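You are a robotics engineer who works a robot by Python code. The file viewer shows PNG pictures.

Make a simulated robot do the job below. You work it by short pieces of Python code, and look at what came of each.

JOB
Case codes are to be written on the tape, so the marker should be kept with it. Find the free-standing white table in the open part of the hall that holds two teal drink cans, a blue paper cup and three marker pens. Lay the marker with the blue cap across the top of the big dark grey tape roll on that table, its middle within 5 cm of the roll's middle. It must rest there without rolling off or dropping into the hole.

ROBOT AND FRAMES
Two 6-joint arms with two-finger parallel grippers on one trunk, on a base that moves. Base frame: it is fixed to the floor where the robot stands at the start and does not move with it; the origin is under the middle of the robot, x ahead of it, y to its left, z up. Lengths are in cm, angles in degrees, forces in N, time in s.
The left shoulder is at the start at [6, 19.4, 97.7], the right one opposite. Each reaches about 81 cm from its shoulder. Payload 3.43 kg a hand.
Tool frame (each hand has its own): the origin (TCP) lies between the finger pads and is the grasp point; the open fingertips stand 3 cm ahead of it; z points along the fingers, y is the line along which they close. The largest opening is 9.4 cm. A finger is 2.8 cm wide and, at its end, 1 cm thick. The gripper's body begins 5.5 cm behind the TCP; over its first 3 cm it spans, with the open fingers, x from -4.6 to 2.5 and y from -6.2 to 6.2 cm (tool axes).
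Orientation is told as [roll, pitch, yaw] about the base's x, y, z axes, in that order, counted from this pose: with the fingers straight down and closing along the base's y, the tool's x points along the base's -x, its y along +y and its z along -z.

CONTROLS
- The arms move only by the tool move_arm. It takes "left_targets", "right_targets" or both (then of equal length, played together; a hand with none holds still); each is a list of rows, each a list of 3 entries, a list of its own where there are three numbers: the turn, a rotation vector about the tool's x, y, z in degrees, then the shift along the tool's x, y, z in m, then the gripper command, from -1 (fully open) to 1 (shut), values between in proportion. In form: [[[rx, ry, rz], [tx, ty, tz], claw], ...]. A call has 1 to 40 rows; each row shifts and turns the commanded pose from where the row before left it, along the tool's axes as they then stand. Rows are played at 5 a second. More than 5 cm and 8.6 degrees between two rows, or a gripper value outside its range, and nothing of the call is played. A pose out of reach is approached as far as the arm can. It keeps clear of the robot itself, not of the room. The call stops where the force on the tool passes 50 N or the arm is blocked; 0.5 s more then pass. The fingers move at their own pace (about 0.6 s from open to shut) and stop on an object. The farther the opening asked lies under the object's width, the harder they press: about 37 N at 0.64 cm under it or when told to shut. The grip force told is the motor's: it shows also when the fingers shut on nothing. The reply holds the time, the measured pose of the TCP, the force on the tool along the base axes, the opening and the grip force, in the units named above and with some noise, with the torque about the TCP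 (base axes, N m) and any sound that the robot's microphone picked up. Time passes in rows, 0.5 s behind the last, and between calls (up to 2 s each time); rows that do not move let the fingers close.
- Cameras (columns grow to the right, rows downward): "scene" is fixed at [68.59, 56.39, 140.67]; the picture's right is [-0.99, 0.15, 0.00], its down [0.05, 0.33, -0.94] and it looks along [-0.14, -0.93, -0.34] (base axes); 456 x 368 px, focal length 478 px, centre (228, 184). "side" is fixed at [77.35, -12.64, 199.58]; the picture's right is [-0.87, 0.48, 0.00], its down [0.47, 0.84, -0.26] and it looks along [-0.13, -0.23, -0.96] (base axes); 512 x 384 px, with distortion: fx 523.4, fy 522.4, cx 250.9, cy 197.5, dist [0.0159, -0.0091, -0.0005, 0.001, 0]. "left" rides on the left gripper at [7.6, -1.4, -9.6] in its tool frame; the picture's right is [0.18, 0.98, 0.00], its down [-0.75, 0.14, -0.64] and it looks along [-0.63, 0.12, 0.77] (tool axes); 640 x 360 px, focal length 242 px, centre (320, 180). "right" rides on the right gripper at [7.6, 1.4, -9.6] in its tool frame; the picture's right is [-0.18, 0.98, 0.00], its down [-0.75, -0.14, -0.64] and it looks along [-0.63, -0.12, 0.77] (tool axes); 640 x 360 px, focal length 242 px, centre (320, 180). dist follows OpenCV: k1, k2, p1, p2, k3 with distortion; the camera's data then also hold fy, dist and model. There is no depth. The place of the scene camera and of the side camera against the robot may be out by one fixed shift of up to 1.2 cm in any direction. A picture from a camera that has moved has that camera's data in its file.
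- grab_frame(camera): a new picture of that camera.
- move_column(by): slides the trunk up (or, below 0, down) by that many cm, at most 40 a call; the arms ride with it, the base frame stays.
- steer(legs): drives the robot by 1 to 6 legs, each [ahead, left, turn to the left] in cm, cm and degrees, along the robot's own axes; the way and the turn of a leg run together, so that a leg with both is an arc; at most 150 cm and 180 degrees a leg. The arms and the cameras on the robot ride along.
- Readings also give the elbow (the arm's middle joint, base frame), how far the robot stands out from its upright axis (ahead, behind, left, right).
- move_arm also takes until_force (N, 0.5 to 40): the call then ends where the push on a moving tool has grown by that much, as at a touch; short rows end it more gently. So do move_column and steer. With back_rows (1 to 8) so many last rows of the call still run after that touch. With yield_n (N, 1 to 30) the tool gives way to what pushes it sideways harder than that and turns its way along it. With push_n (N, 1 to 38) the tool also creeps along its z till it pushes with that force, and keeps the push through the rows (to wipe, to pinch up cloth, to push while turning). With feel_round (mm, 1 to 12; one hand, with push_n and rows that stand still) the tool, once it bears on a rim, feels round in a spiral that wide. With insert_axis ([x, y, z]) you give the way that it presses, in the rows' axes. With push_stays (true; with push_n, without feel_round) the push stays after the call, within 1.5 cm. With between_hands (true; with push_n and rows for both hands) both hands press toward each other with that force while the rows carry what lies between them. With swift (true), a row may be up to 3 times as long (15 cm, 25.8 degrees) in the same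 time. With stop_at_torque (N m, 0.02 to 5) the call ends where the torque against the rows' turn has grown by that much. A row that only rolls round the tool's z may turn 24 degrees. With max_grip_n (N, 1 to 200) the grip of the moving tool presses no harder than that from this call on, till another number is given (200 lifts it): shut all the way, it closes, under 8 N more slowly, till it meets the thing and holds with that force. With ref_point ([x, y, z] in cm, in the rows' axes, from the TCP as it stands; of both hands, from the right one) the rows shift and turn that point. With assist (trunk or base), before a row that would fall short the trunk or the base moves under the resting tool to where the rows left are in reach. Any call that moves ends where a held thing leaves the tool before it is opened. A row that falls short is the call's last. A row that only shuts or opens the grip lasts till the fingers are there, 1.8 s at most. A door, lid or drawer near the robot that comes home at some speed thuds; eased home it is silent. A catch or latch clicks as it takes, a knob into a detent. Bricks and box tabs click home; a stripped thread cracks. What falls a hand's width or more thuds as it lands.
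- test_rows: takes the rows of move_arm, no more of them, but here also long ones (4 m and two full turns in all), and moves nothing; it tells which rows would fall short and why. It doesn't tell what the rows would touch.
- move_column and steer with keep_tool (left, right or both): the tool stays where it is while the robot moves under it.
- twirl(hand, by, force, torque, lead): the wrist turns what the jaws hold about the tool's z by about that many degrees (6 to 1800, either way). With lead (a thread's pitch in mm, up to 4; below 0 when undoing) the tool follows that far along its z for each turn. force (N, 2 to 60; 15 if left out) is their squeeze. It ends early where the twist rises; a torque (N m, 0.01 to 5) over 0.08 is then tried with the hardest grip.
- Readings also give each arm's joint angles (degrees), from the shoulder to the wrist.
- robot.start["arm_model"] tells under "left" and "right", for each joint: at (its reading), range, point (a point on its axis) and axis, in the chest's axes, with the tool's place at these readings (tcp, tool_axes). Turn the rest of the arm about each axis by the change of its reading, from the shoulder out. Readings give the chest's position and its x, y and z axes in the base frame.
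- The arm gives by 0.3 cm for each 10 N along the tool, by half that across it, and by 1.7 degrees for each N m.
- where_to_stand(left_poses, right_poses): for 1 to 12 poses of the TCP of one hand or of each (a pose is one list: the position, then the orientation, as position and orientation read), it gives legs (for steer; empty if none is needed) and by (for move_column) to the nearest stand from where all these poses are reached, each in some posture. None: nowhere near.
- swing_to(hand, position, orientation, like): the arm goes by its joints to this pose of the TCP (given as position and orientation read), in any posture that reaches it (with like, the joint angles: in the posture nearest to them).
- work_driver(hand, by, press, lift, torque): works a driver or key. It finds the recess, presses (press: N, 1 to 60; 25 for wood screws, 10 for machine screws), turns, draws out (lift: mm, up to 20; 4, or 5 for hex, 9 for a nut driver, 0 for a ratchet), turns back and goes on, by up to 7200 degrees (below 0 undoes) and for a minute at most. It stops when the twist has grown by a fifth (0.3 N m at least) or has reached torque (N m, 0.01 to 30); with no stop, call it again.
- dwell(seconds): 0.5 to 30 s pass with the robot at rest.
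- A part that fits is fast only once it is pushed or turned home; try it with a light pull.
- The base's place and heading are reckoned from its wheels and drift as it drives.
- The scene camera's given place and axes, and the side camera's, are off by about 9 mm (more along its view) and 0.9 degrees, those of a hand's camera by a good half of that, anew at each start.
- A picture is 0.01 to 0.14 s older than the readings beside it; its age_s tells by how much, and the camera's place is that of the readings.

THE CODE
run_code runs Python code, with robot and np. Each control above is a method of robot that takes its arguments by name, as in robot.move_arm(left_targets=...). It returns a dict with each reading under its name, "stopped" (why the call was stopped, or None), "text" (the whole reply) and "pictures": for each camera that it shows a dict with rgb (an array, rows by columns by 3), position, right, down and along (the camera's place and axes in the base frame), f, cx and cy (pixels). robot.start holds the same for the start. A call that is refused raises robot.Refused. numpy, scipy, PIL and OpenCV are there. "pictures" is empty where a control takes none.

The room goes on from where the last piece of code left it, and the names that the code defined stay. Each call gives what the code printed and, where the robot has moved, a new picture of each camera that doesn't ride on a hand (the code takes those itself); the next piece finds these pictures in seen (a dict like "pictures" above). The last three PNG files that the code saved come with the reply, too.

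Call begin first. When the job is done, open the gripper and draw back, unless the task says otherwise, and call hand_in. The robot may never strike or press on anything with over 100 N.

Request:
begin()

```text
The code runs in /workdir/runs/start0.
time_s: 0.0
left_position: [35.47, 1.88, 119.57]
left_orientation: [-0.1, 0.0, 0.0]
left_ft_force: [0.6, 0.0, 0.5]
left_wrist_torque: [0.03, -0.03, 0.0]
left_width: 9.39
left_finger_force: 0.0
left_joint angles: [-46.7, 21.8, 0.0, 64.0, -14.4, 108.5, 43.8]
left_elbow: [16.35, 18.69, 127.88]
right_position: [31.49, -36.32, 121.66]
right_orientation: [0.0, 0.0, 0.0]
right_ft_force: [-0.3, -1.1, -0.3]
right_wrist_torque: [-0.01, 0.0, 0.0]
right_width: 9.41
right_finger_force: 0.0
right_joint angles: [1.1, -3.1, 0.0, 66.9, -22.0, 114.1, -10.6]
right_elbow: [7.77, -30.31, 127.8]
trunk travel left (down, up): [-40.6, 18.4]
robot x, y, heading: [0.02, 0.03, 0.0]
stands out: [40.5, 31.2, 35.5, 42.4]
chest position: [0.0, -0.0, 97.61]
chest axes: [[1.0, 0.0, -0.0001], [0.0, 1.0, 0.0], [0.0001, 0.0, 1.0]]
at 0 s; pictures: scene, side
```

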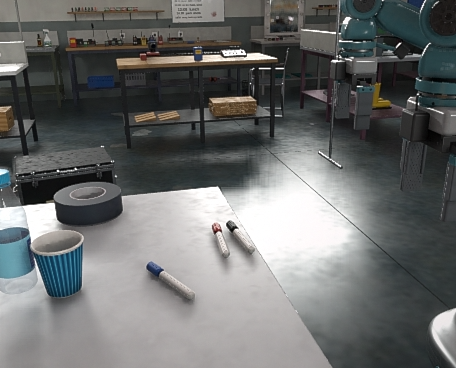

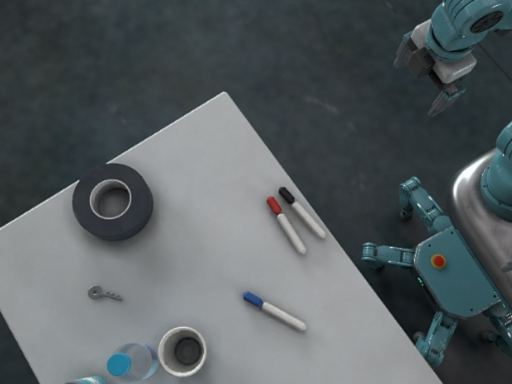

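```python
import json, os
from PIL import Image
def show(d,ind=0):
    for k,v in d.items():
        if isinstance(v,dict): print(' '*ind+k); show(v,ind+2)
        elif isinstance(v,np.ndarray) and v.size>30: print(' '*ind+k,v.shape)
        else: print(' '*ind+k,v)
show({k:v for k,v in robot.start.items() if k!='text'})
def sv(p,name,s=2,box=None):
    im=Image.fromarray(p['rgb'])
    if box: im=im.crop(box)
    im.resize((int(im.width*s),int(im.height*s)),Image.BICUBIC).save(name)
P0=robot.start['pictures']
sv(P0['scene'],'a.png',2.5); sv(P0['side'],'b.png',2.5)
r=robot.grab_frame(camera='left'); L0=r['pictures']['left']; sv(L0,'c.png',2)
print(os.listdir('.'))
```

```text
stopped None
time_s 0.0
left_position [35.47, 1.88, 119.57]
left_orientation [-0.1, 0.0, 0.0]
left_ft_force [0.6, 0.0, 0.5]
left_wrist_torque [0.03, -0.03, 0.0]
left_width 9.39
left_finger_force 0.0
left_joint angles [-46.7, 21.8, 0.0, 64.0, -14.4, 108.5, 43.8]
left_elbow [16.35, 18.69, 127.88]
right_position [31.49, -36.32, 121.66]
right_orientation [0.0, 0.0, 0.0]
right_ft_force [-0.3, -1.1, -0.3]
right_wrist_torque [-0.01, 0.0, 0.0]
right_width 9.41
right_finger_force 0.0
right_joint angles [1.1, -3.1, 0.0, 66.9, -22.0, 114.1, -10.6]
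right_elbow [7.77, -30.31, 127.8]
trunk travel left (down, up) [-40.6, 18.4]
robot x, y, heading [0.02, 0.03, 0.0]
stands out [40.5, 31.2, 35.5, 42.4]
chest position [0.0, -0.0, 97.61]
chest axes [[1.0, 0.0, -0.0001], [0.0, 1.0, 0.0], [0.0001, 0.0, 1.0]]
pictures
  scene
    position [ 68.59  56.39 140.67]
    right [-0.9892  0.1463  0.    ]
    down [ 0.0493  0.3333 -0.9415]
    along [-0.1377 -0.9314 -0.337 ]
    f 478.2
    cx 228.0
    cy 184.0
    age_s 0.122
    rgb (368, 456, 3)
  right
    position [ 23.73 -34.98 131.29]
    right [1.854e-01 9.827e-01 7.000e-04]
    down [ 0.7537 -0.1426  0.6415]
    along [ 0.6306 -0.1184 -0.7671]
    f 242.2
    cx 320.0
    cy 180.0
    age_s 0.113
    rgb (360, 640, 3)
  left
    position [ 27.72   0.38 129.23]
    right [-0.1842  0.9829  0.001 ]
    down [0.7539 0.1407 0.6416]
    along [ 0.6305  0.119  -0.767 ]
    f 242.2
    cx 320.0
    cy 180.0
    age_s 0.102
    rgb (360, 640, 3)
  side
    position [ 77.35 -12.64 199.58]
    right [-0.8747  0.4847  0.    ]
    down [ 0.4674  0.8435 -0.2646]
    along [-0.1282 -0.2315 -0.9644]
    f 523.4
    cx 250.9
    cy 197.5
    fy 522.4
    dist [ 0.0159 -0.0091 -0.0005  0.001   0.    ]
    model radial
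    age_s 0.104
    rgb (384, 512, 3)
arm_model
  left
    at [-46.67, 21.78, 0.0, 64.04, -14.37, 108.46, 43.81]
    range [[-129.0, 129.0], [-84.0, 118.0], [0.0, 0.0], [2.0, 147.0], [-164.0, 164.0], [-115.0, 115.0], [-172.0, 172.0]]
    point [[5.99, 14.08, -14.68], [5.99, 19.44, 0.0], [8.42, 20.06, 9.22], [16.33, 18.84, 30.33], [22.32, 14.3, 36.41], [35.41, 1.74, 42.48], [35.42, 1.74, 35.48]]
    axis [[-0.0001, 0.3429, 0.9394], [0.7274, 0.6446, -0.2353], [0.0, 0.0, 0.0], [0.7274, 0.6446, -0.2353], [-0.6844, 0.6564, -0.3174], [0.6922, 0.7217, 0.0001], [-0.0007, 0.0005, 1.0]]
    slides [False, False, False, False, False, False, False]
    tcp [35.43, 1.73, 21.98]
    tool_axes [[-1.0, -0.0001, -0.0007], [-0.0001, 1.0, -0.0005], [0.0007, -0.0005, -1.0]]
  right
    at [1.14, -3.06, 0.0, 66.94, -22.04, 114.05, -10.57]
    range [[-129.0, 129.0], [-84.0, 118.0], [0.0, 0.0], [2.0, 147.0], [-164.0, 164.0], [-115.0, 115.0], [-172.0, 172.0]]
    point [[5.99, -14.08, -14.68], [5.99, -19.43, 0.0], [5.48, -22.7, 8.97], [7.78, -30.44, 30.05], [14.32, -33.0, 36.68], [31.5, -36.21, 44.48], [31.5, -36.21, 37.48]]
    axis [[0.0001, 0.3429, -0.9394], [0.0198, 0.9392, 0.3428], [0.0, 0.0, 0.0], [0.0198, 0.9392, 0.3428], [0.8976, -0.1677, 0.4076], [0.1836, 0.983, 0.0001], [0.0001, 0.0001, -1.0]]
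    slides [False, False, False, False, False, False, False]
    tcp [31.5, -36.21, 23.98]
    tool_axes [[-1.0, 0.0001, -0.0001], [0.0001, 1.0, 0.0001], [0.0001, 0.0001, -1.0]]
['now.json', '.link', '.new', 'a.png', '.mark', 'c.png', '.shown', 'printed.txt', 'pics', 'b.png']
at 0 s; pictures: a.png, b.png, c.png
```

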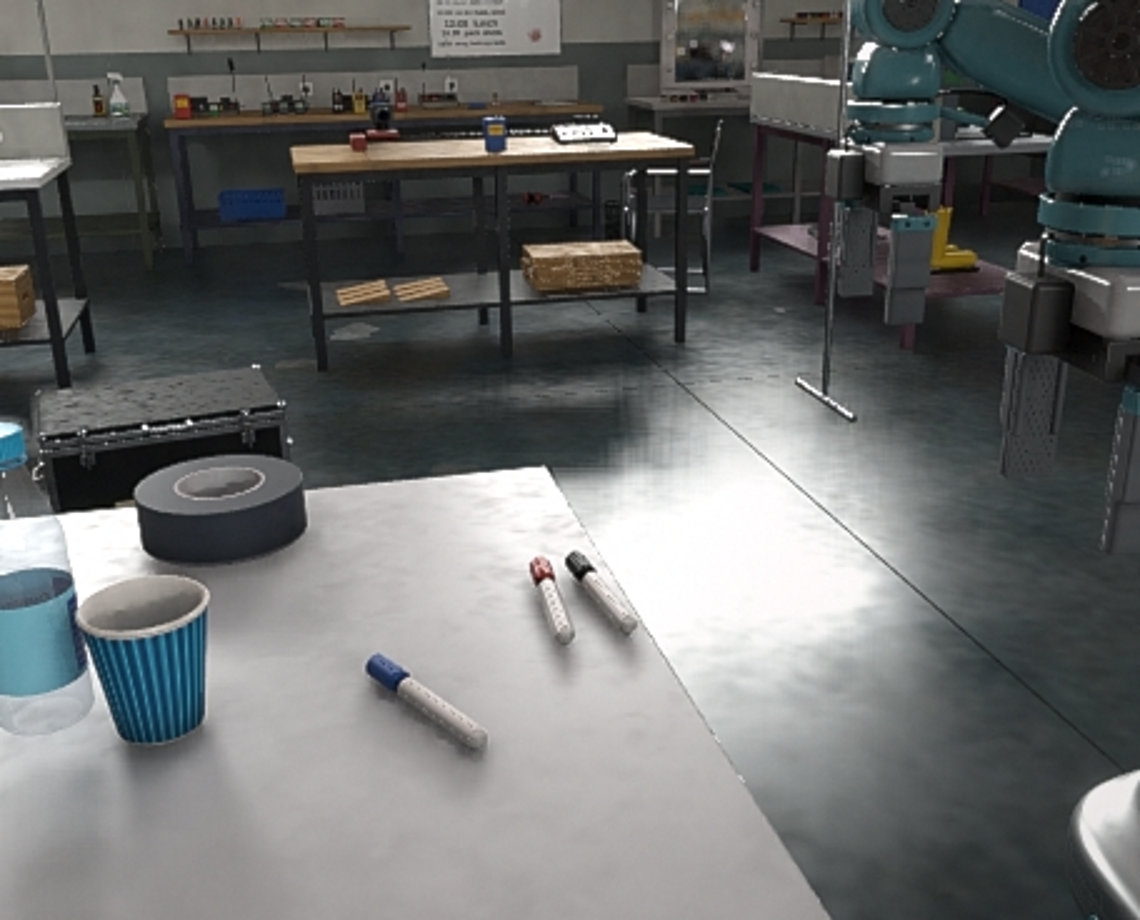

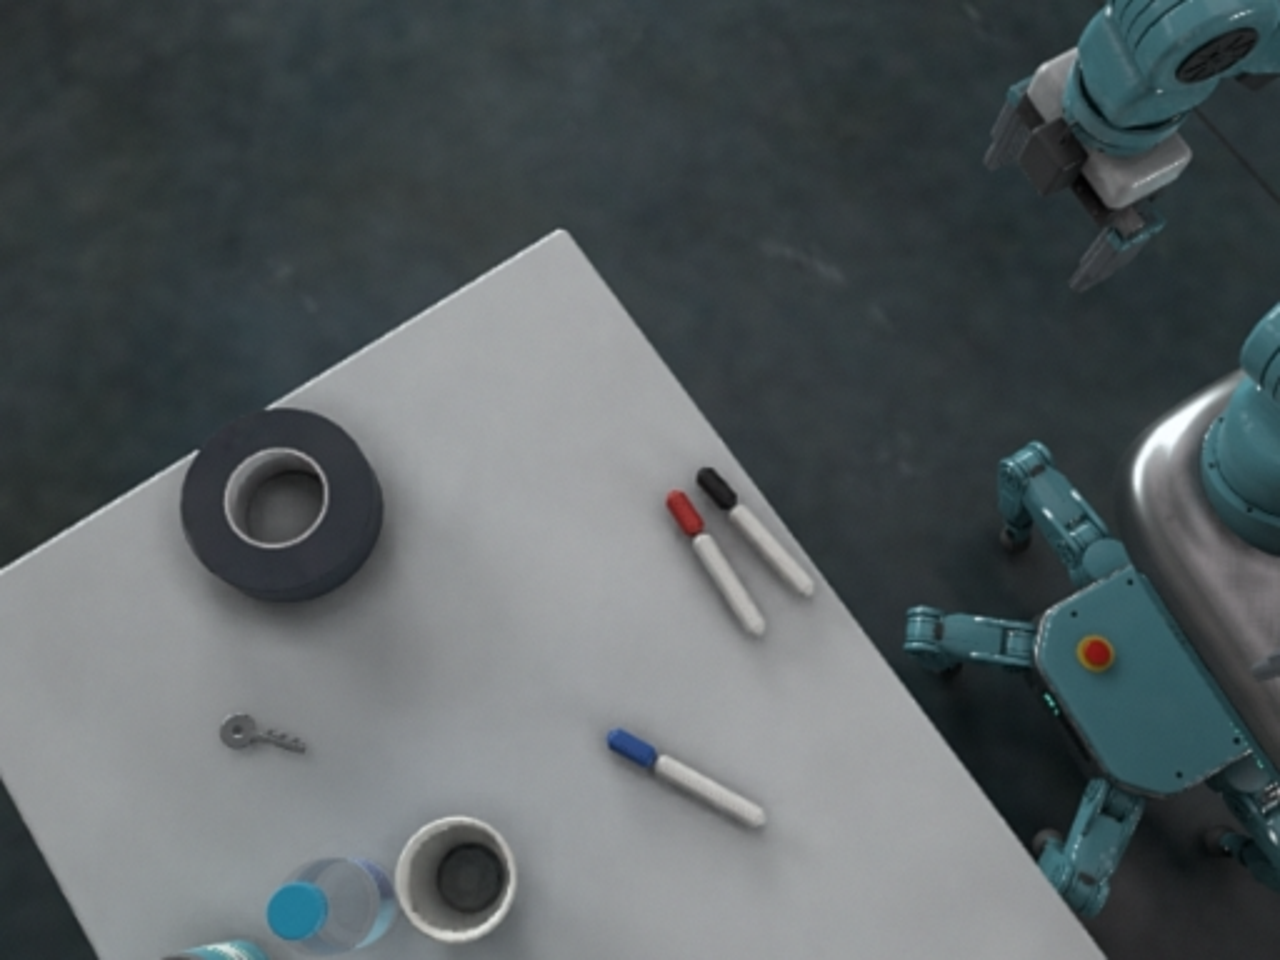

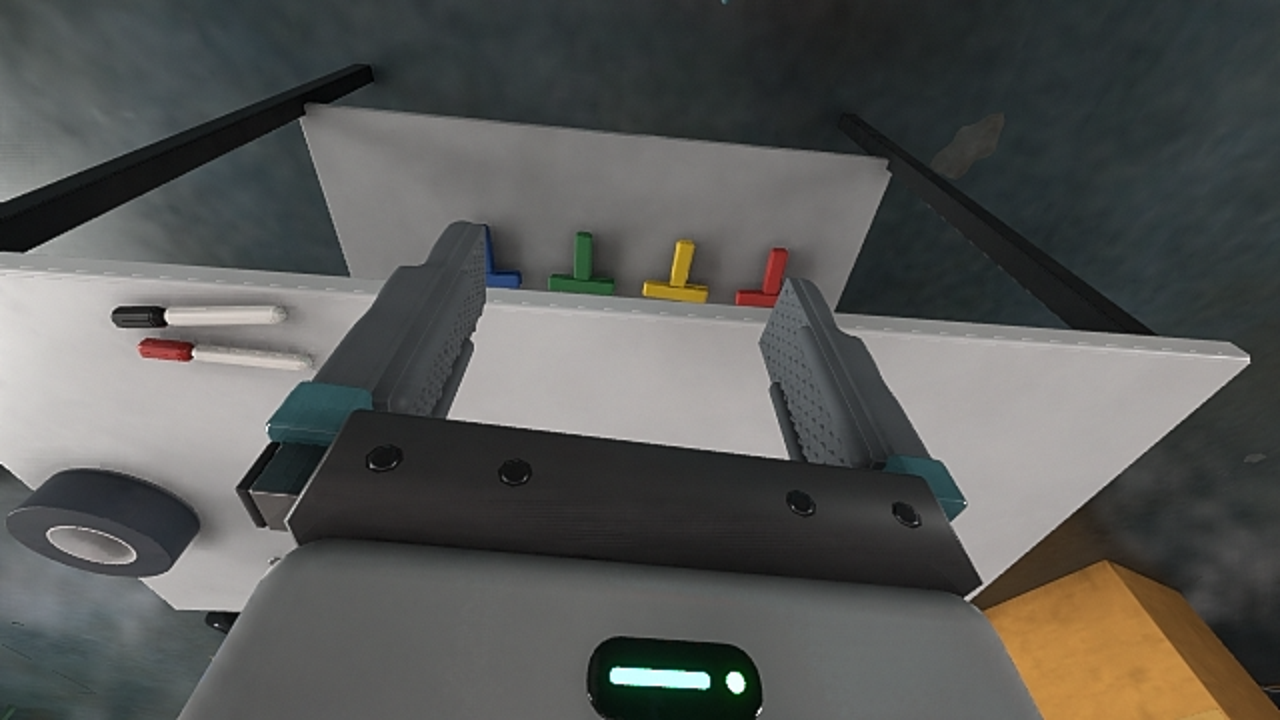

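```python
import cv2
from scipy.spatial.transform import Rotation as Rot
def ray(p,u,v):
    fy=p.get('fy',p['f'])
    if p.get('dist') is not None:
        K=np.array([[p['f'],0,p['cx']],[0,fy,p['cy']],[0,0,1]])
        x,y=cv2.undistortPoints(np.array([[[u,v]]],float),K,np.array(p['dist'],float))[0,0]
    else: x,y=(u-p['cx'])/p['f'],(v-p['cy'])/fy
    d=np.array(p['along'])+x*np.array(p['right'])+y*np.array(p['down'])
    return np.array(p['position'],float),d/np.linalg.norm(d)
def tri(*obs):
    A=np.zeros((3,3));b=np.zeros(3);rs=[ray(*o) for o in obs]
    for o,d in rs:
        M=np.eye(3)-np.outer(d,d);A+=M;b+=M@o
    X=np.linalg.solve(A,b)
    return X.round(2),[round(float(np.linalg.norm(np.cross(X-o,d))),2) for o,d in rs]
def onz(p,u,v,z):
    o,d=ray(p,u,v); return (o+d*(z-o[2])/d[2]).round(2)
def proj(p,X):
    X=np.atleast_2d(X)-np.array(p['position'])
    c=np.stack([X@np.array(p['right']),X@np.array(p['down']),X@np.array(p['along'])],1)
    K=np.array([[p['f'],0,p['cx']],[0,p.get('fy',p['f']),p['cy']],[0,0,1]],float)
    d=np.array(p['dist'],float) if p.get('dist') is not None else np.zeros(5)
    return cv2.projectPoints(c,np.zeros(3),np.zeros(3),K,d)[0][:,0]
S,D=P0['scene'],P0['side']
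for n,a,b in [('corner',(547,466),(564,229)),('blue cap end',(370,661),(609,737)),('blue tail',(486,742),(765,820)),('roll top',(220,483),(276,497)),('red end',(538,560),(674,492)),('red tail',(567,641),(759,634)),('blk end',(572,553),(702,469)),('blk tail',(631,630),(810,594)),('cup top',(143,605),(456,878))]:
    print(n,tri((S,a[0]/2.5,a[1]/2.5),(D,b[0]/2.5,b[1]/2.5)))
for n,a,b,c in [('roll top',(220,483),(276,497),(91,545)),('red end',(538,560),(674,492),(138,348)),('red tail',(567,641),(759,634),(312,363)),('blk end',(572,553),(702,469),(112,317)),('blk tail',(631,630),(810,594),(287,314))]:
    print(n,tri((S,a[0]/2.5,a[1]/2.5),(D,b[0]/2.5,b[1]/2.5),(L0,c[0]/2,c[1]/2)))
sv(P0['right'],'c.png',2)
```

```text
corner (array([ 55.44, -60.3 ,  97.67]), [1.68, 1.68])
blue cap end (array([ 73.07, -20.86,  98.06]), [1.38, 1.38])
blue tail (array([65.68, -9.67, 97.73]), [1.43, 1.43])
roll top (array([ 86.76, -49.17, 101.96]), [1.49, 1.49])
red end (array([ 59.16, -35.19,  98.53]), [1.39, 1.39])
red tail (array([ 58.76, -22.03,  97.8 ]), [1.55, 1.55])
blk end (array([ 56.23, -35.71,  98.72]), [1.44, 1.44])
blk tail (array([ 53.7 , -22.77,  97.92]), [1.48, 1.48])
cup top (array([ 87.2 , -17.1 , 105.54]), [1.32, 1.32])
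roll top (array([ 86.79, -49.1 , 101.9 ]), [1.52, 1.46, 0.16])
red end (array([ 59.18, -35.13,  98.52]), [1.41, 1.37, 0.09])
red tail (array([ 58.8 , -21.98,  97.9 ]), [1.57, 1.53, 0.07])
blk end (array([ 56.21, -35.68,  98.6 ]), [1.45, 1.43, 0.16])
blk tail (array([ 53.76, -22.68,  98.01]), [1.51, 1.46, 0.09])
at 0 s; pictures: c.png
```

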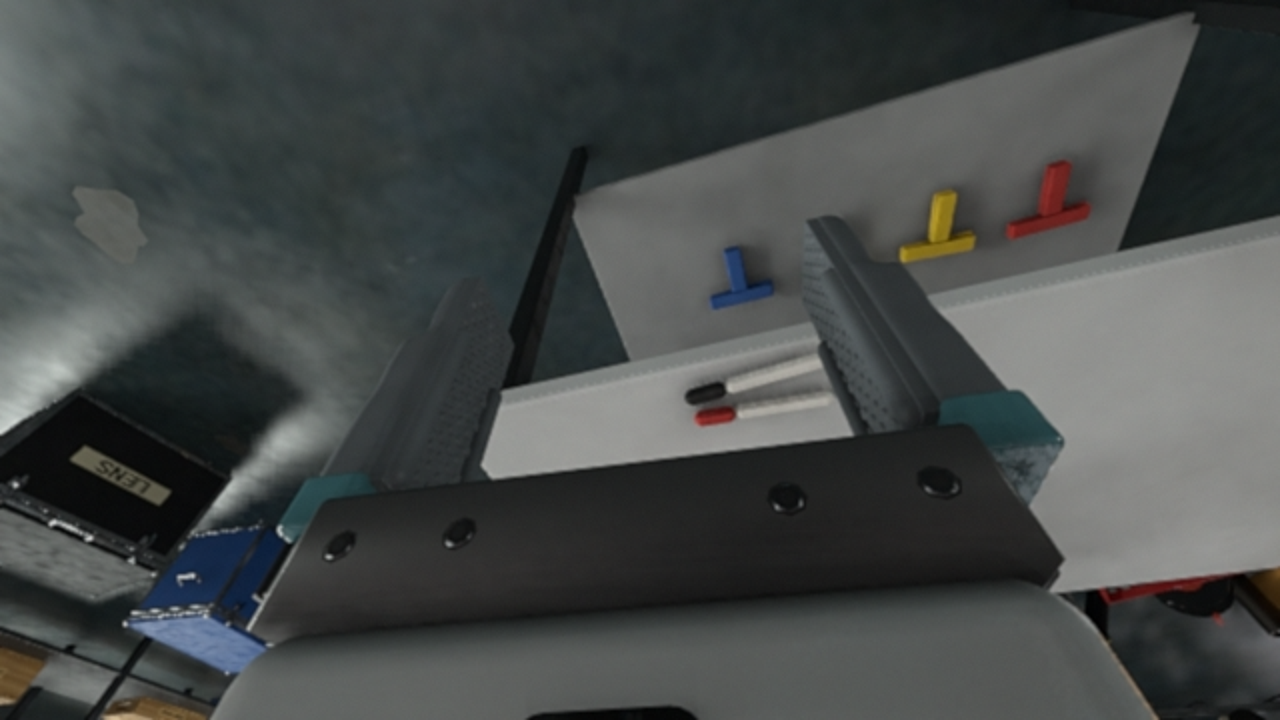

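```python
R0=P0['right']
print('shelf corner R',tri((L0,304/2,108/2),(R0,577/2,198/2)))
print('shelf corner L',tri((L0,890/2,162/2),(R0,1196/2,18/2)))
print('foot R',tri((L0,368/2,70/2),(R0,580/2,148/2)))
print('foot L',onz(L0,848/2,118/2,0))
print('blue T',tri((L0,520/2,280/2),(R0,772/2,288/2)))
print('red T',tri((L0,778/2,250/2),(R0,1060/2,163/2)))
print('blk cap',tri((L0,112/2,317/2),(R0,686/2,398/2)))
print('red cap',tri((L0,138/2,348/2),(R0,695/2,418/2)))
for n,u,v in [('cornerL',1249,358),('edge',600,303),('edge',10,264)]: print(n,onz(L0,u/2,v/2,97))
for n,u,v in [('cornerR',498,403)]: print(n,onz(R0,u/2,v/2,97))
for n,u,v,z in [('caster1',1015,540,3),('caster2',945,665,3),('caster3',1050,845,3),('leg2',915,630,15),('estop',1095,652,30),('metal',1135,470,60),('metal',1135,470,80),('edge',1105,958,97),('corner',564,229,97),('far',0,570,97),('far',0,775,97),('far',100,958,97)]: print(n,onz(D,u/2.5,v/2.5,z))
print(robot.where_to_stand(right_poses=[[69.4,-15.3,100.3,0,0,-57]]))
print(robot.where_to_stand(right_poses=[[86.8,-49.1,106,0,0,-30]]))
```

```text
shelf corner R (array([ 59.25, -54.77,  33.61]), [0.24, 0.24])
shelf corner L (array([48.27, 52.12, 35.65]), [0.12, 0.12])
foot R (array([ 58.73, -57.13,   0.97]), [0.45, 0.45])
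foot L [48.5  56.34  0.  ]
blue T (array([ 87.91, -15.73,  34.  ]), [0.03, 0.03])
red T (array([68.18, 37.15, 37.77]), [0.29, 0.29])
blk cap (array([ 57.08, -36.69,  97.52]), [0.01, 0.01])
red cap (array([ 60.16, -36.15,  97.48]), [0.05, 0.05])
cornerL [44.32 57.18 97.  ]
edge [49.03  1.19 97.  ]
edge [ 53.66 -42.35  97.  ]
cornerR [ 54.78 -55.21  97.  ]
caster1 [  2.6  -24.42   3.  ]
caster2 [ 22.45 -13.34   3.  ]
caster3 [23.34 16.    3.  ]
leg2 [ 26.82 -19.55  15.  ]
estop [12.1  -5.28 30.  ]
metal [  8.27 -21.26  60.  ]
metal [ 18.17 -20.03  80.  ]
edge [50.15 10.96 97.  ]
corner [ 57.01 -60.59  97.  ]
far [110.61 -56.    97.  ]
far [116.6  -40.97  97.  ]
far [115.09 -24.98  97.  ]
{'stopped': None, 'text': 'legs: [[22.5, -7.5, 0.0]]\nby: 0.0', 'legs': [[22.5, -7.5, 0.0]], 'by': 0.0, 'pictures': {}}
{'stopped': None, 'text': 'legs: [[22.5, -30.0, 0.0], [0.0, 0.0, 60.0]]\nby: 10.0', 'legs': [[22.5, -30.0, 0.0], [0.0, 0.0, 60.0]], 'by': 10.0, 'pictures': {}}
at 0 s; pictures: scene, side
```

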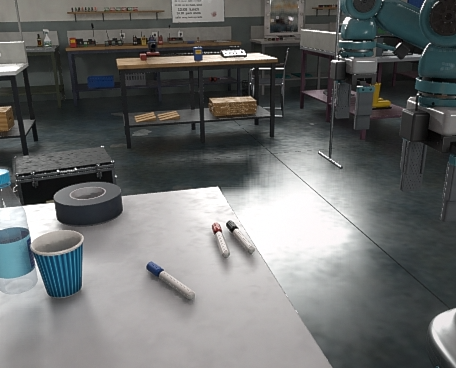

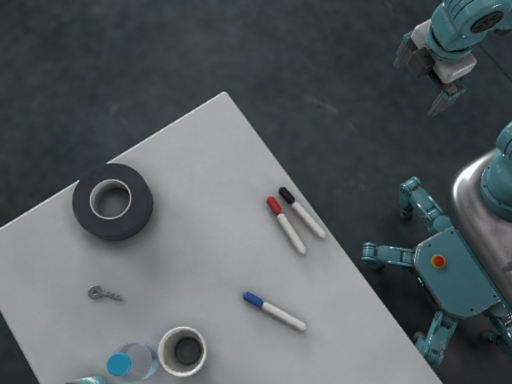

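```python
r=robot.move_column(by=12); print(r['text'])
r=robot.steer(legs=[[12,-22,0]]); print(r['text'])
```

```text
time_s: 2.0
left_position: [35.46, 1.84, 131.64]
left_orientation: [-0.1, 0.0, 0.0]
left_ft_force: [0.4, 0.0, -0.1]
left_wrist_torque: [0.0, 0.02, 0.01]
left_width: 9.39
left_finger_force: 0.1
left_joint angles: [-46.7, 21.8, 0.0, 64.0, -14.4, 108.5, 43.8]
left_elbow: [16.25, 18.75, 139.92]
right_position: [31.58, -36.19, 133.63]
right_orientation: [0.0, 0.0, 0.0]
right_ft_force: [-0.2, -0.2, 0.5]
right_wrist_torque: [0.01, 0.02, 0.01]
right_width: 9.41
right_finger_force: 0.1
right_joint angles: [1.1, -3.1, 0.0, 66.9, -22.0, 114.1, -10.5]
right_elbow: [7.81, -30.44, 139.53]
trunk travel left (down, up): [-52.6, 6.4]
robot x, y, heading: [0.02, 0.03, 0.0]
stands out: [40.5, 31.2, 35.5, 42.4]
chest position: [0.01, 0.02, 109.65]
chest axes: [[1.0, 0.0, -0.0002], [0.0, 1.0, 0.0001], [0.0002, -0.0001, 1.0]]
time_s: 6.1
left_position: [47.87, -21.33, 131.67]
left_orientation: [0.0, 0.0, 0.0]
left_ft_force: [0.5, 0.3, -0.5]
left_wrist_torque: [0.04, 0.05, 0.05]
left_width: 9.39
left_finger_force: 0.0
left_joint angles: [-46.6, 21.8, 0.0, 64.0, -14.4, 108.5, 43.8]
left_elbow: [28.72, -4.03, 140.08]
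right_position: [43.69, -59.33, 133.62]
right_orientation: [0.1, 0.0, 0.0]
right_ft_force: [0.6, -0.1, 0.2]
right_wrist_torque: [0.01, 0.03, 0.01]
right_width: 9.41
right_finger_force: 0.0
right_joint angles: [1.1, -3.1, 0.0, 66.9, -22.1, 114.1, -10.6]
right_elbow: [20.09, -53.23, 139.82]
trunk travel left (down, up): [-52.6, 6.4]
robot x, y, heading: [12.34, -23.09, -0.1]
stands out: [40.6, 30.9, 35.4, 42.7]
chest position: [12.34, -23.03, 109.66]
chest axes: [[1.0, 0.0, -0.0004], [0.0, 1.0, 0.0018], [0.0004, -0.0018, 1.0]]
at 6 s; pictures: scene, side
```

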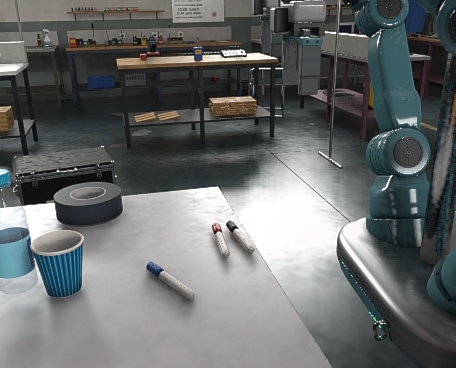

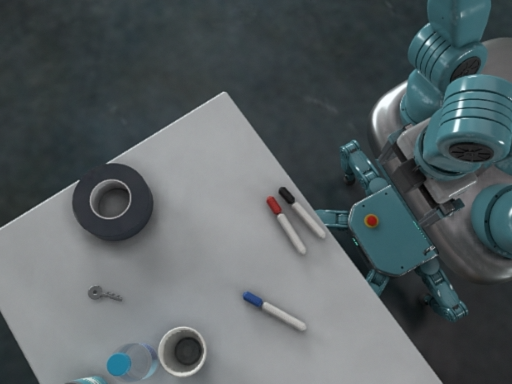

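```python
D1=seen['side'];S1=seen['scene']
for u,v in [(370,120),(380,97),(378,150),(450,262),(470,278),(500,282),(500,38)]: print(u,v,onz(D1,u,v,92))
print('estop',tri((D,438,261),(dict(D1,position=np.array(D1['position'])-np.array([12.32,-23.12,0])),371,221)))
sv(D1,'a.png',4,(300,0,512,340))
L1=robot.grab_frame(camera='left')['pictures']['left']; sv(L1,'b.png',2)
R1=robot.grab_frame(camera='right')['pictures']['right']; sv(R1,'c.png',2)
```

```text
370 120 [ 31.3  -41.28  92.  ]
380 97 [ 26.35 -44.92  92.  ]
378 150 [ 33.58 -34.44  92.  ]
450 262 [33.95 -6.58 92.  ]
470 278 [32.28 -1.91 92.  ]
500 282 [27.44  1.68 92.  ]
500 38 [ -5.87 -44.06  92.  ]
estop (array([ 8.34, -4.75, 19.93]), [0.09, 0.09])
at 6 s; pictures: a.png, b.png, c.png
```

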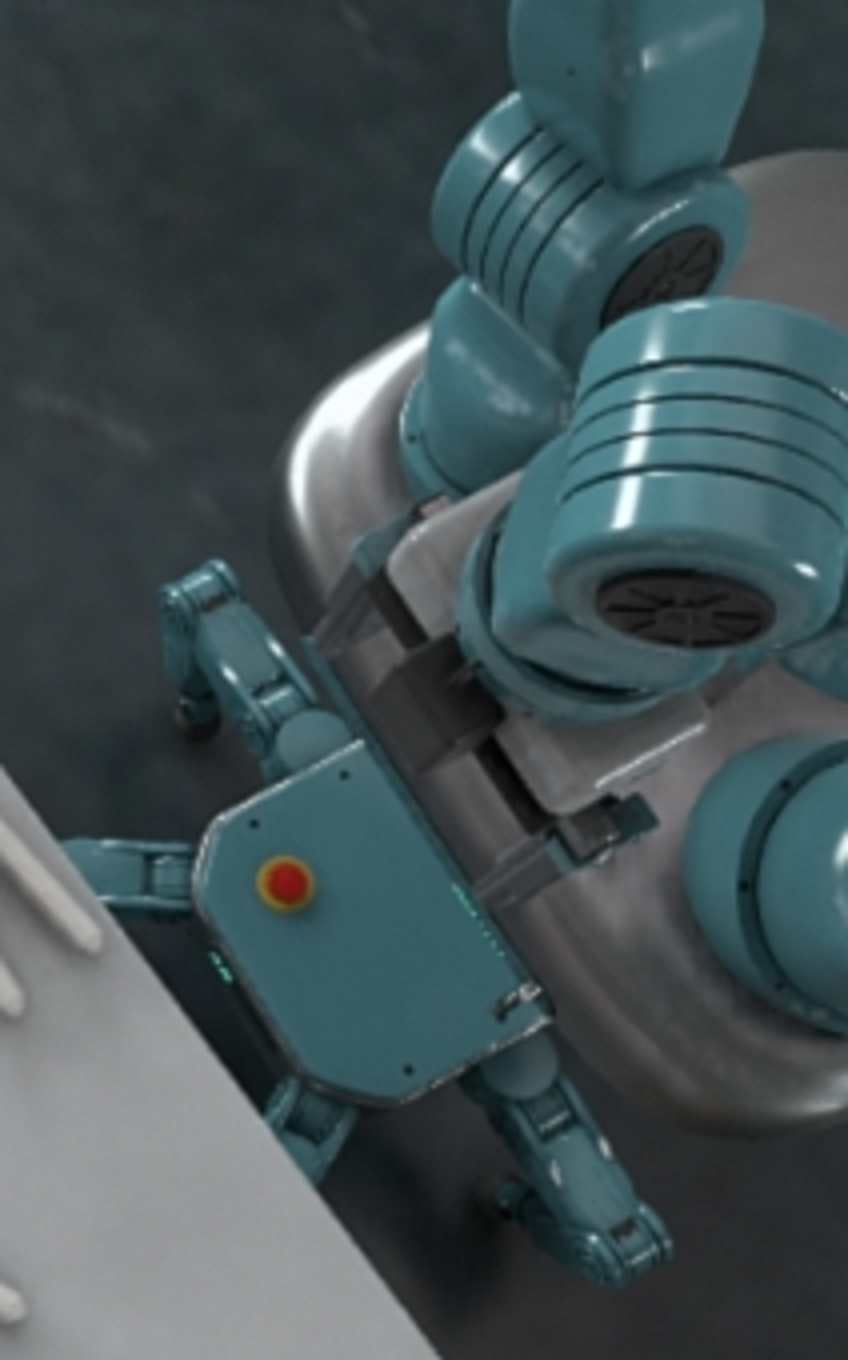

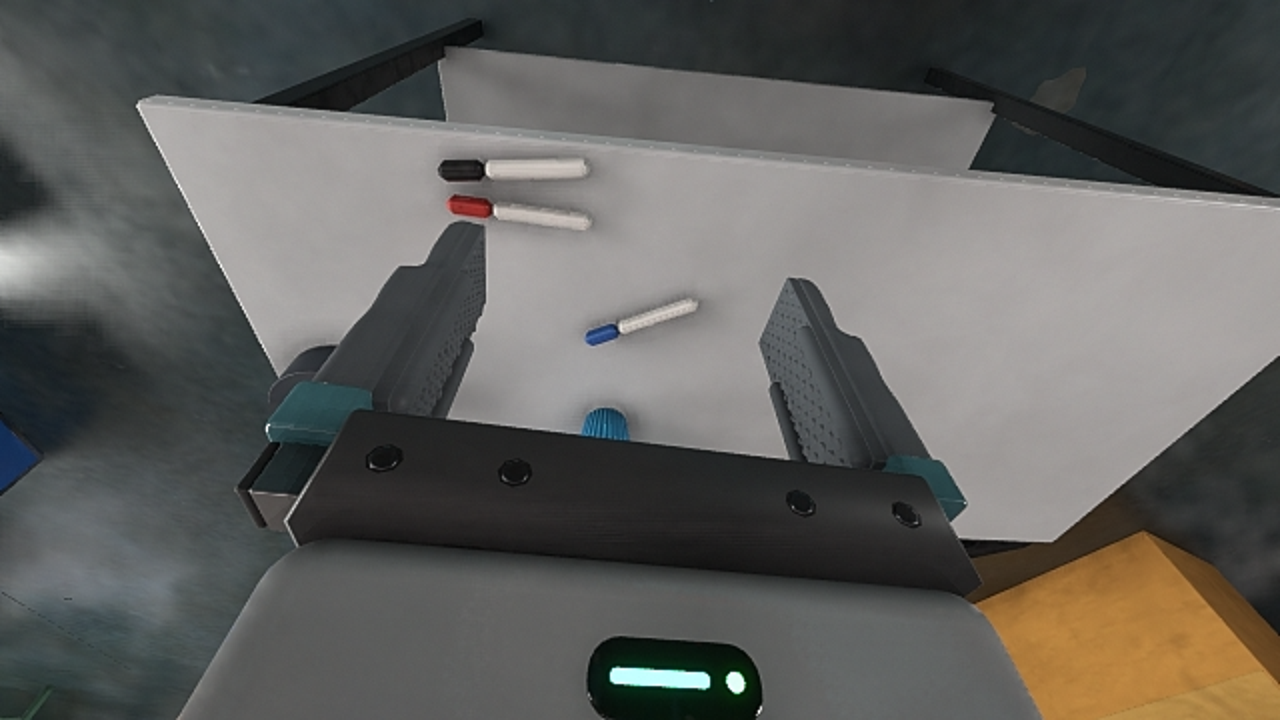

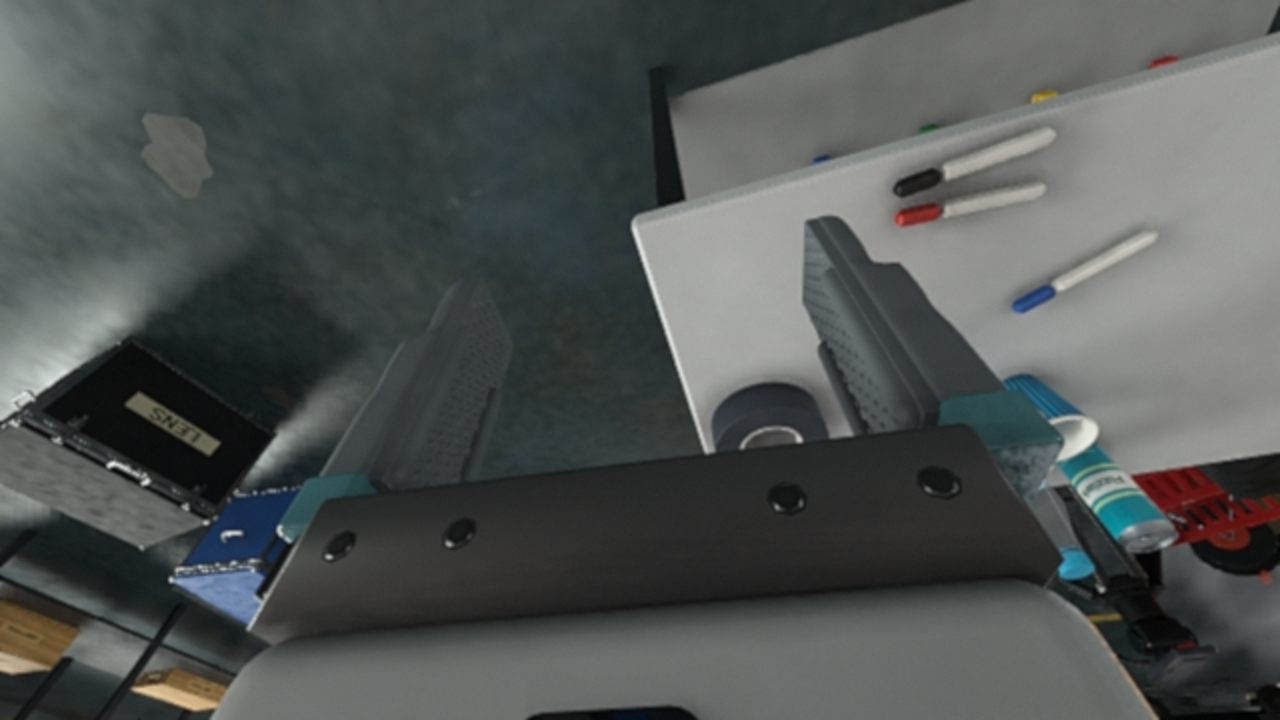

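```python
RB=np.diag([-1.,1,-1])
def Rm(o): return Rot.from_euler('xyz',o,degrees=True).as_matrix()@RB
def eul(R): return Rot.from_matrix(R@RB.T).as_euler('xyz',degrees=True)
last={}
def upd(r):
    global last
    if 'left_position' in r: last=r
    return r
def state():
    return upd(robot.dwell(seconds=0.5))
def pose(h,r=None):
    r=r or last
    return np.array(r[h+'_position'],float),Rm(r[h+'_orientation'])
G={'left':-1,'right':-1}
def mkrows(p0,R0_,p1,R1_,g,step=3.0,ang=6.0,n=None):
    rv=Rot.from_matrix(R0_.T@R1_).as_rotvec()
    n=n or max(1,int(np.ceil(max(np.linalg.norm(p1-p0)/step,np.degrees(np.linalg.norm(rv))/ang))))
    rows=[];Rc=R0_.copy()
    for i in range(n):
        t=Rc.T@((p1-p0)/n)/100
        rows.append([list(map(float,np.degrees(rv/n))),list(map(float,t)),float(g)])
        Rc=Rc@Rot.from_rotvec(rv/n).as_matrix()
    return rows
def brief(r,h):
    print('t',r['time_s'],'stop',r['stopped'],h,r[h+'_position'],r[h+'_orientation'],'F',r[h+'_ft_force'],'w',r[h+'_width'],'gf',r[h+'_finger_force'],'J',r[h+'_joint angles'],'chest',r['chest position'])
    for l in r['text'].split('\n'):
        k=l.split(':')[0]
        if k not in r or 'sound' in k: print('   >>',l)
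def goto(h,p,o=None,g=None,step=3.0,ang=6.0,test=False,hold=1,**kw):
    p0,R0_=pose(h)
    R1_=R0_ if o is None else (Rm(o) if np.ndim(o)==1 else o)
    if g is not None and not test: G[h]=g
    rows=mkrows(p0,R0_,np.array(p,float),R1_,G[h],step,ang)
    if test:
        t=robot.test_rows(**{h+'_targets':rows}); print(t['text']); return t
    rows+= [[[0,0,0],[0,0,0],float(G[h])]]*hold
    r=upd(robot.move_arm(**{h+'_targets':rows},**kw)); brief(r,h); return r
def grab(c): return robot.grab_frame(camera=c)['pictures'][c]
r=state(); brief(r,'left')
goto('left',[62,-12,134],[0,-40,0],test=True)
```

```text
t 6.6 stop None left [47.75, -21.26, 131.55] [-0.1, 0.0, 0.0] F [0.7, -1.0, -1.1] w 9.39 gf 0.2 J [-46.6, 21.8, 0.0, 64.0, -14.4, 108.5, 43.8] chest [12.33, -22.98, 109.66]
every row is in reach
at 7 s; pictures: scene, side
```

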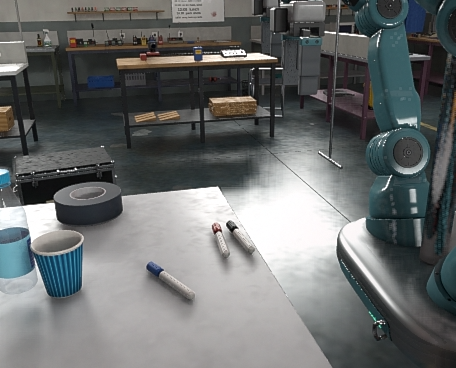

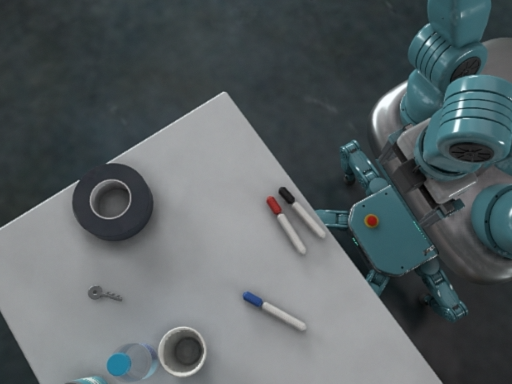

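```python
goto('left',[64,-8,130],[0,-40,0])
L2=grab('left'); Image.fromarray(L2['rgb']).rotate(180).resize((1600,900),Image.BICUBIC).save('a.png')
```

```text
t 8.9 stop None left [63.91, -7.88, 130.25] [0.3, -40.3, -0.1] F [-0.3, -0.2, 0.4] w 9.39 gf 0.1 J [-27.2, 8.5, 0.0, 85.6, -37.9, 59.8, 31.6] chest [12.25, -22.92, 109.63]
at 9 s; pictures: scene, side, a.png
```

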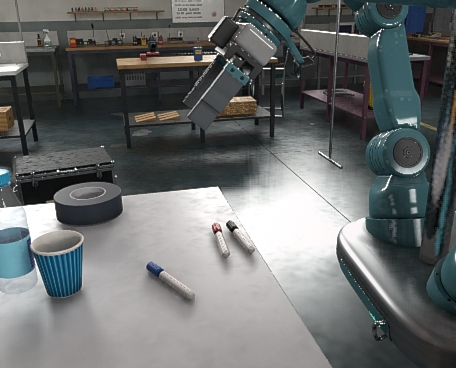

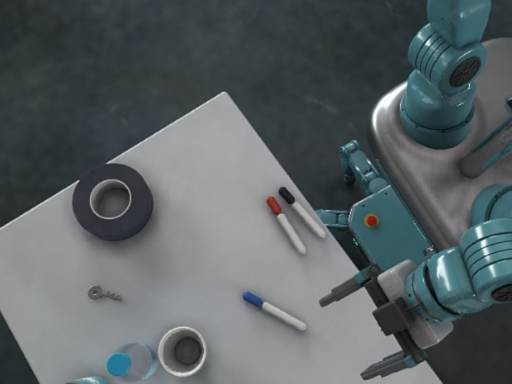

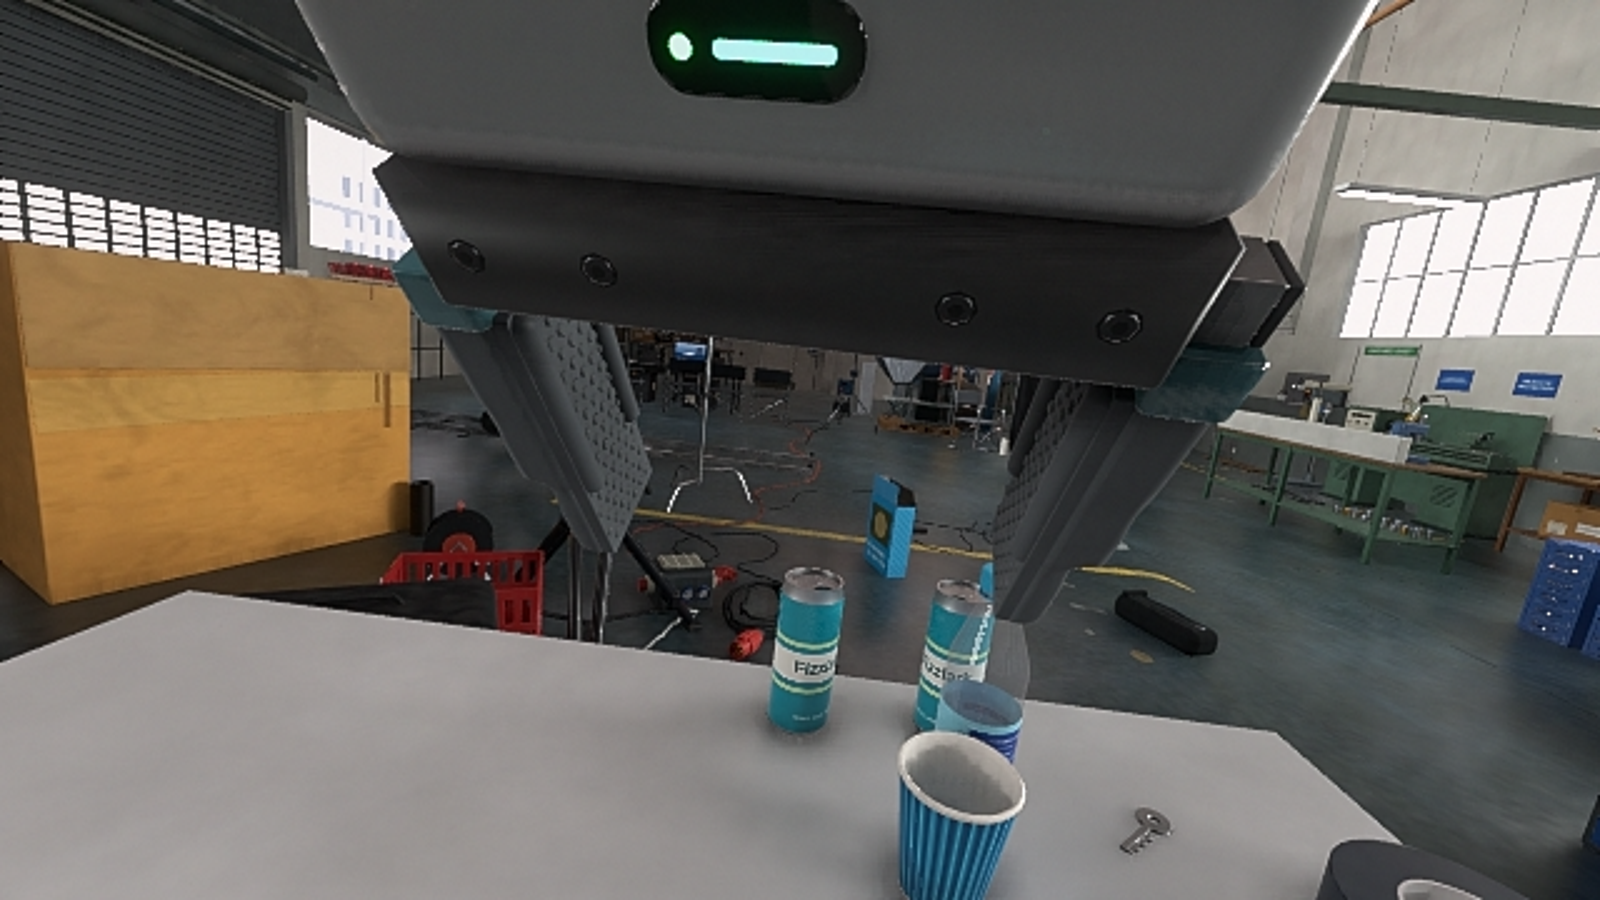

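```python
goto('left',[48,10,130],[0,0,0])
r=upd(robot.steer(legs=[[0,-3.5,11]])); print(r['robot x, y, heading'],r['stopped'])
r=upd(robot.steer(legs=[[9,-2,0]],until_force=10)); print(r['text'])
```

```text
t 11.1 stop None left [48.01, 10.15, 129.78] [-0.3, 0.3, -0.1] F [0.2, -0.4, -0.3] w 9.39 gf 0.0 J [-2.1, 0.4, 0.0, 73.8, -20.4, 105.9, -3.5] chest [12.27, -22.91, 109.63]
[12.56, -26.29, 11.0] None
time_s: 16.7
left_position: [50.67, 12.47, 129.99]
left_orientation: [-0.4, 0.3, 11.0]
left_ft_force: [0.3, -0.2, -0.7]
left_wrist_torque: [0.01, -0.03, -0.01]
left_width: 9.39
left_finger_force: 0.0
left_joint angles: [-2.1, 0.5, 0.0, 73.6, -20.5, 105.9, -3.5]
left_elbow: [25.76, 4.83, 139.28]
right_position: [59.66, -56.25, 133.84]
right_orientation: [0.0, -0.2, 11.0]
right_ft_force: [0.3, 0.3, 0.7]
right_wrist_torque: [-0.03, 0.0, -0.02]
right_width: 9.41
right_finger_force: 0.1
right_joint angles: [1.1, -3.0, 0.0, 66.8, -22.1, 114.2, -10.6]
right_elbow: [35.53, -54.9, 139.86]
trunk travel left (down, up): [-52.6, 6.4]
robot x, y, heading: [21.81, -26.97, 11.1]
stands out: [40.3, 31.3, 39.2, 42.4]
chest position: [21.91, -26.78, 109.59]
chest axes: [[0.9816, 0.1908, 0.0012], [-0.1908, 0.9816, -0.0001], [-0.0012, -0.0002, 1.0]]
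at 17 s; pictures: scene, side
```

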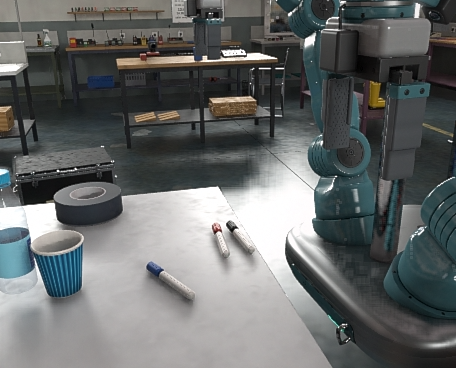

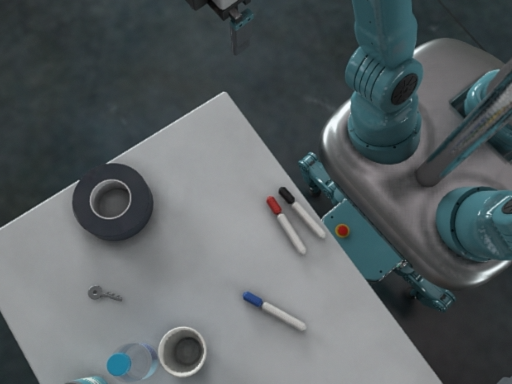

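```python
for p,o in [([70,-15.5,100],[0,0,-56.6]),([70,-15.5,115],[0,0,-56.6]),([87.5,-49.5,105],[0,0,-56.6]),([87.5,-49.5,110],[0,0,-56.6]),([87.5,-49.5,114],[0,0,-56.6]),([87.5,-49.5,110],[0,0,-85])]:
    print(p,o); goto('right',p,o,test=True)
R2=grab('right'); sv(R2,'a.png',2)
L3=grab('left'); sv(L3,'b.png',2)
```

```text
[70, -15.5, 100] [0, 0, -56.6]
every row is in reach
[70, -15.5, 115] [0, 0, -56.6]
every row is in reach
[87.5, -49.5, 105] [0, 0, -56.6]
every row is in reach
[87.5, -49.5, 110] [0, 0, -56.6]
every row is in reach
[87.5, -49.5, 114] [0, 0, -56.6]
right hand would fall short: row 12 (row 12: the arm is stretched; short by 1.9 cm and 4.0 degrees; the last pose is in reach with the trunk moved by 5.0 cm; with assist the robot looks for a place from which the rows are in reach)
[87.5, -49.5, 110] [0, 0, -85]
every row is in reach
at 17 s; pictures: scene, side, a.png, b.png
```

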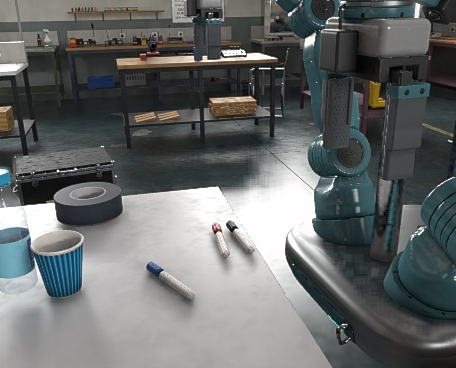

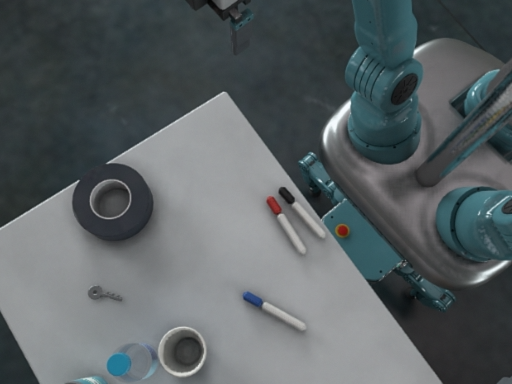

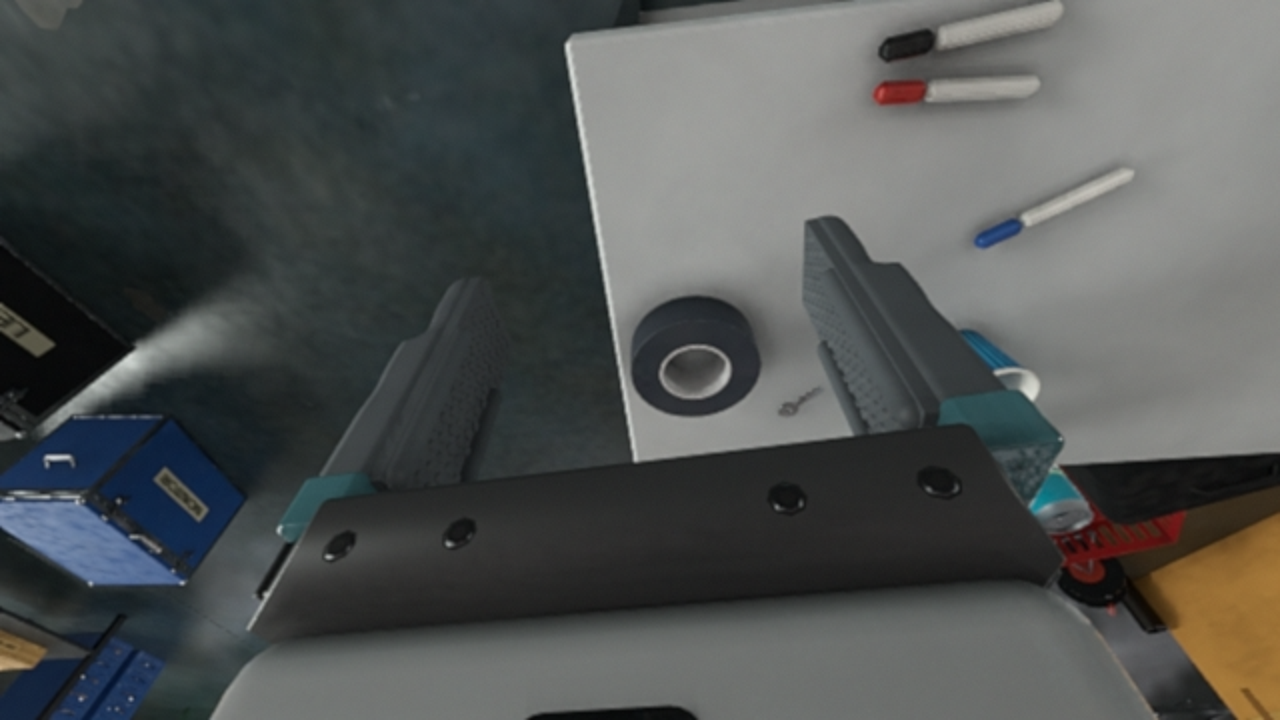

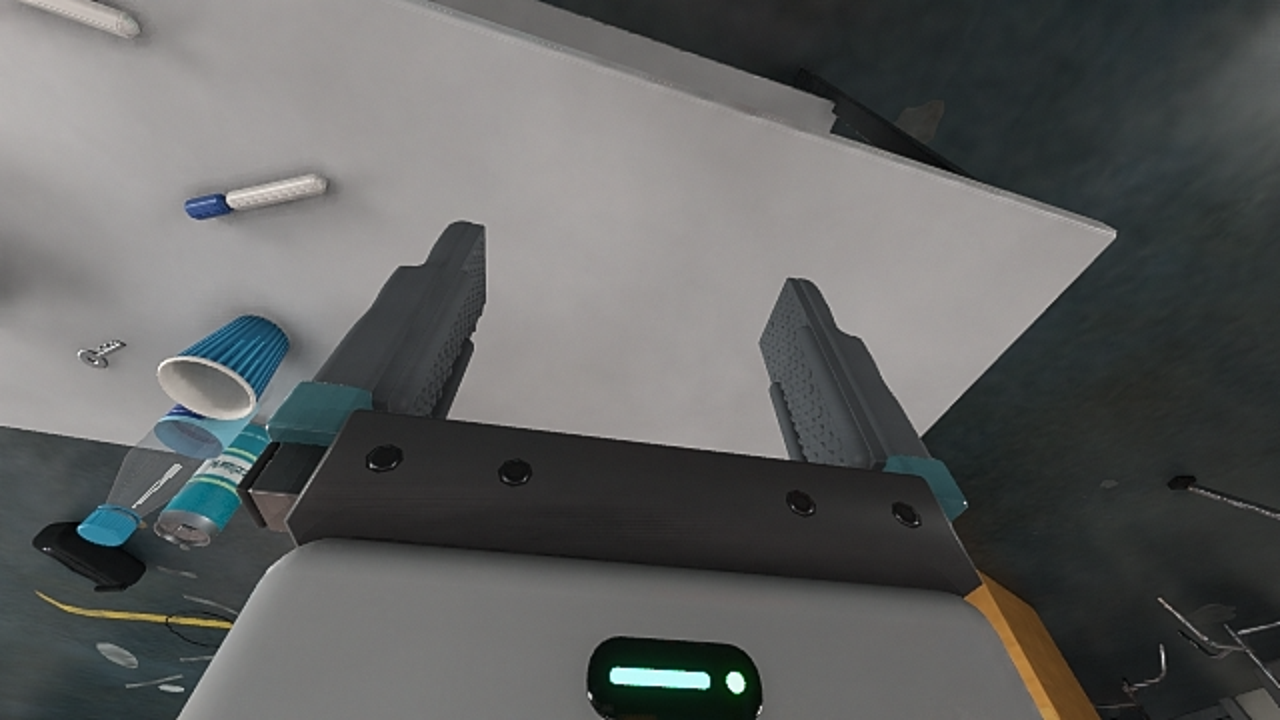

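```python
print('cap',tri((R2,975/2,243/2),(L3,185/2,209/2)),'tail',tri((R2,1134/2,173/2),(L3,327/2,182/2)))
print('roll',onz(R2,695/2,371/2,101.5))
goto('right',[78,-50,118],[0,0,0],hold=2); Ra=grab('right'); sv(Ra,'a.png',2)
goto('right',[85,-44,112],[0,0,-60],hold=2); Rb=grab('right'); sv(Rb,'b.png',2)
goto('right',[83,-56,113],[0,0,50],hold=2); Rc=grab('right'); sv(Rc,'c.png',2)
```

```text
cap (array([ 74.28, -22.  ,  97.88]), [0.01, 0.01]) tail (array([ 67.14, -10.24,  97.71]), [0.03, 0.03])
roll [ 88.75 -49.85 101.5 ]
t 19.2 stop None right [77.98, -49.86, 117.79] [0.0, 0.0, -0.1] F [0.1, -0.2, -0.4] w 9.41 gf 0.0 J [4.2, 25.2, 0.0, 63.1, -20.0, 90.2, 6.4] chest [21.98, -26.69, 109.62]
t 21.7 stop None right [85.13, -44.02, 112.01] [-0.3, 0.2, -59.8] F [0.8, 0.1, -0.7] w 9.41 gf 0.1 J [1.4, 44.4, 0.0, 43.6, -20.1, 91.8, 68.9] chest [22.02, -26.66, 109.62]
t 26.2 stop None right [82.91, -56.05, 112.9] [-0.2, -0.1, 50.0] F [-0.3, -0.1, -0.4] w 9.41 gf 0.1 J [13.6, 36.6, 0.0, 48.2, -19.4, 90.0, -53.7] chest [22.02, -26.67, 109.62]
at 26 s; pictures: scene, side, a.png, b.png, c.png
```

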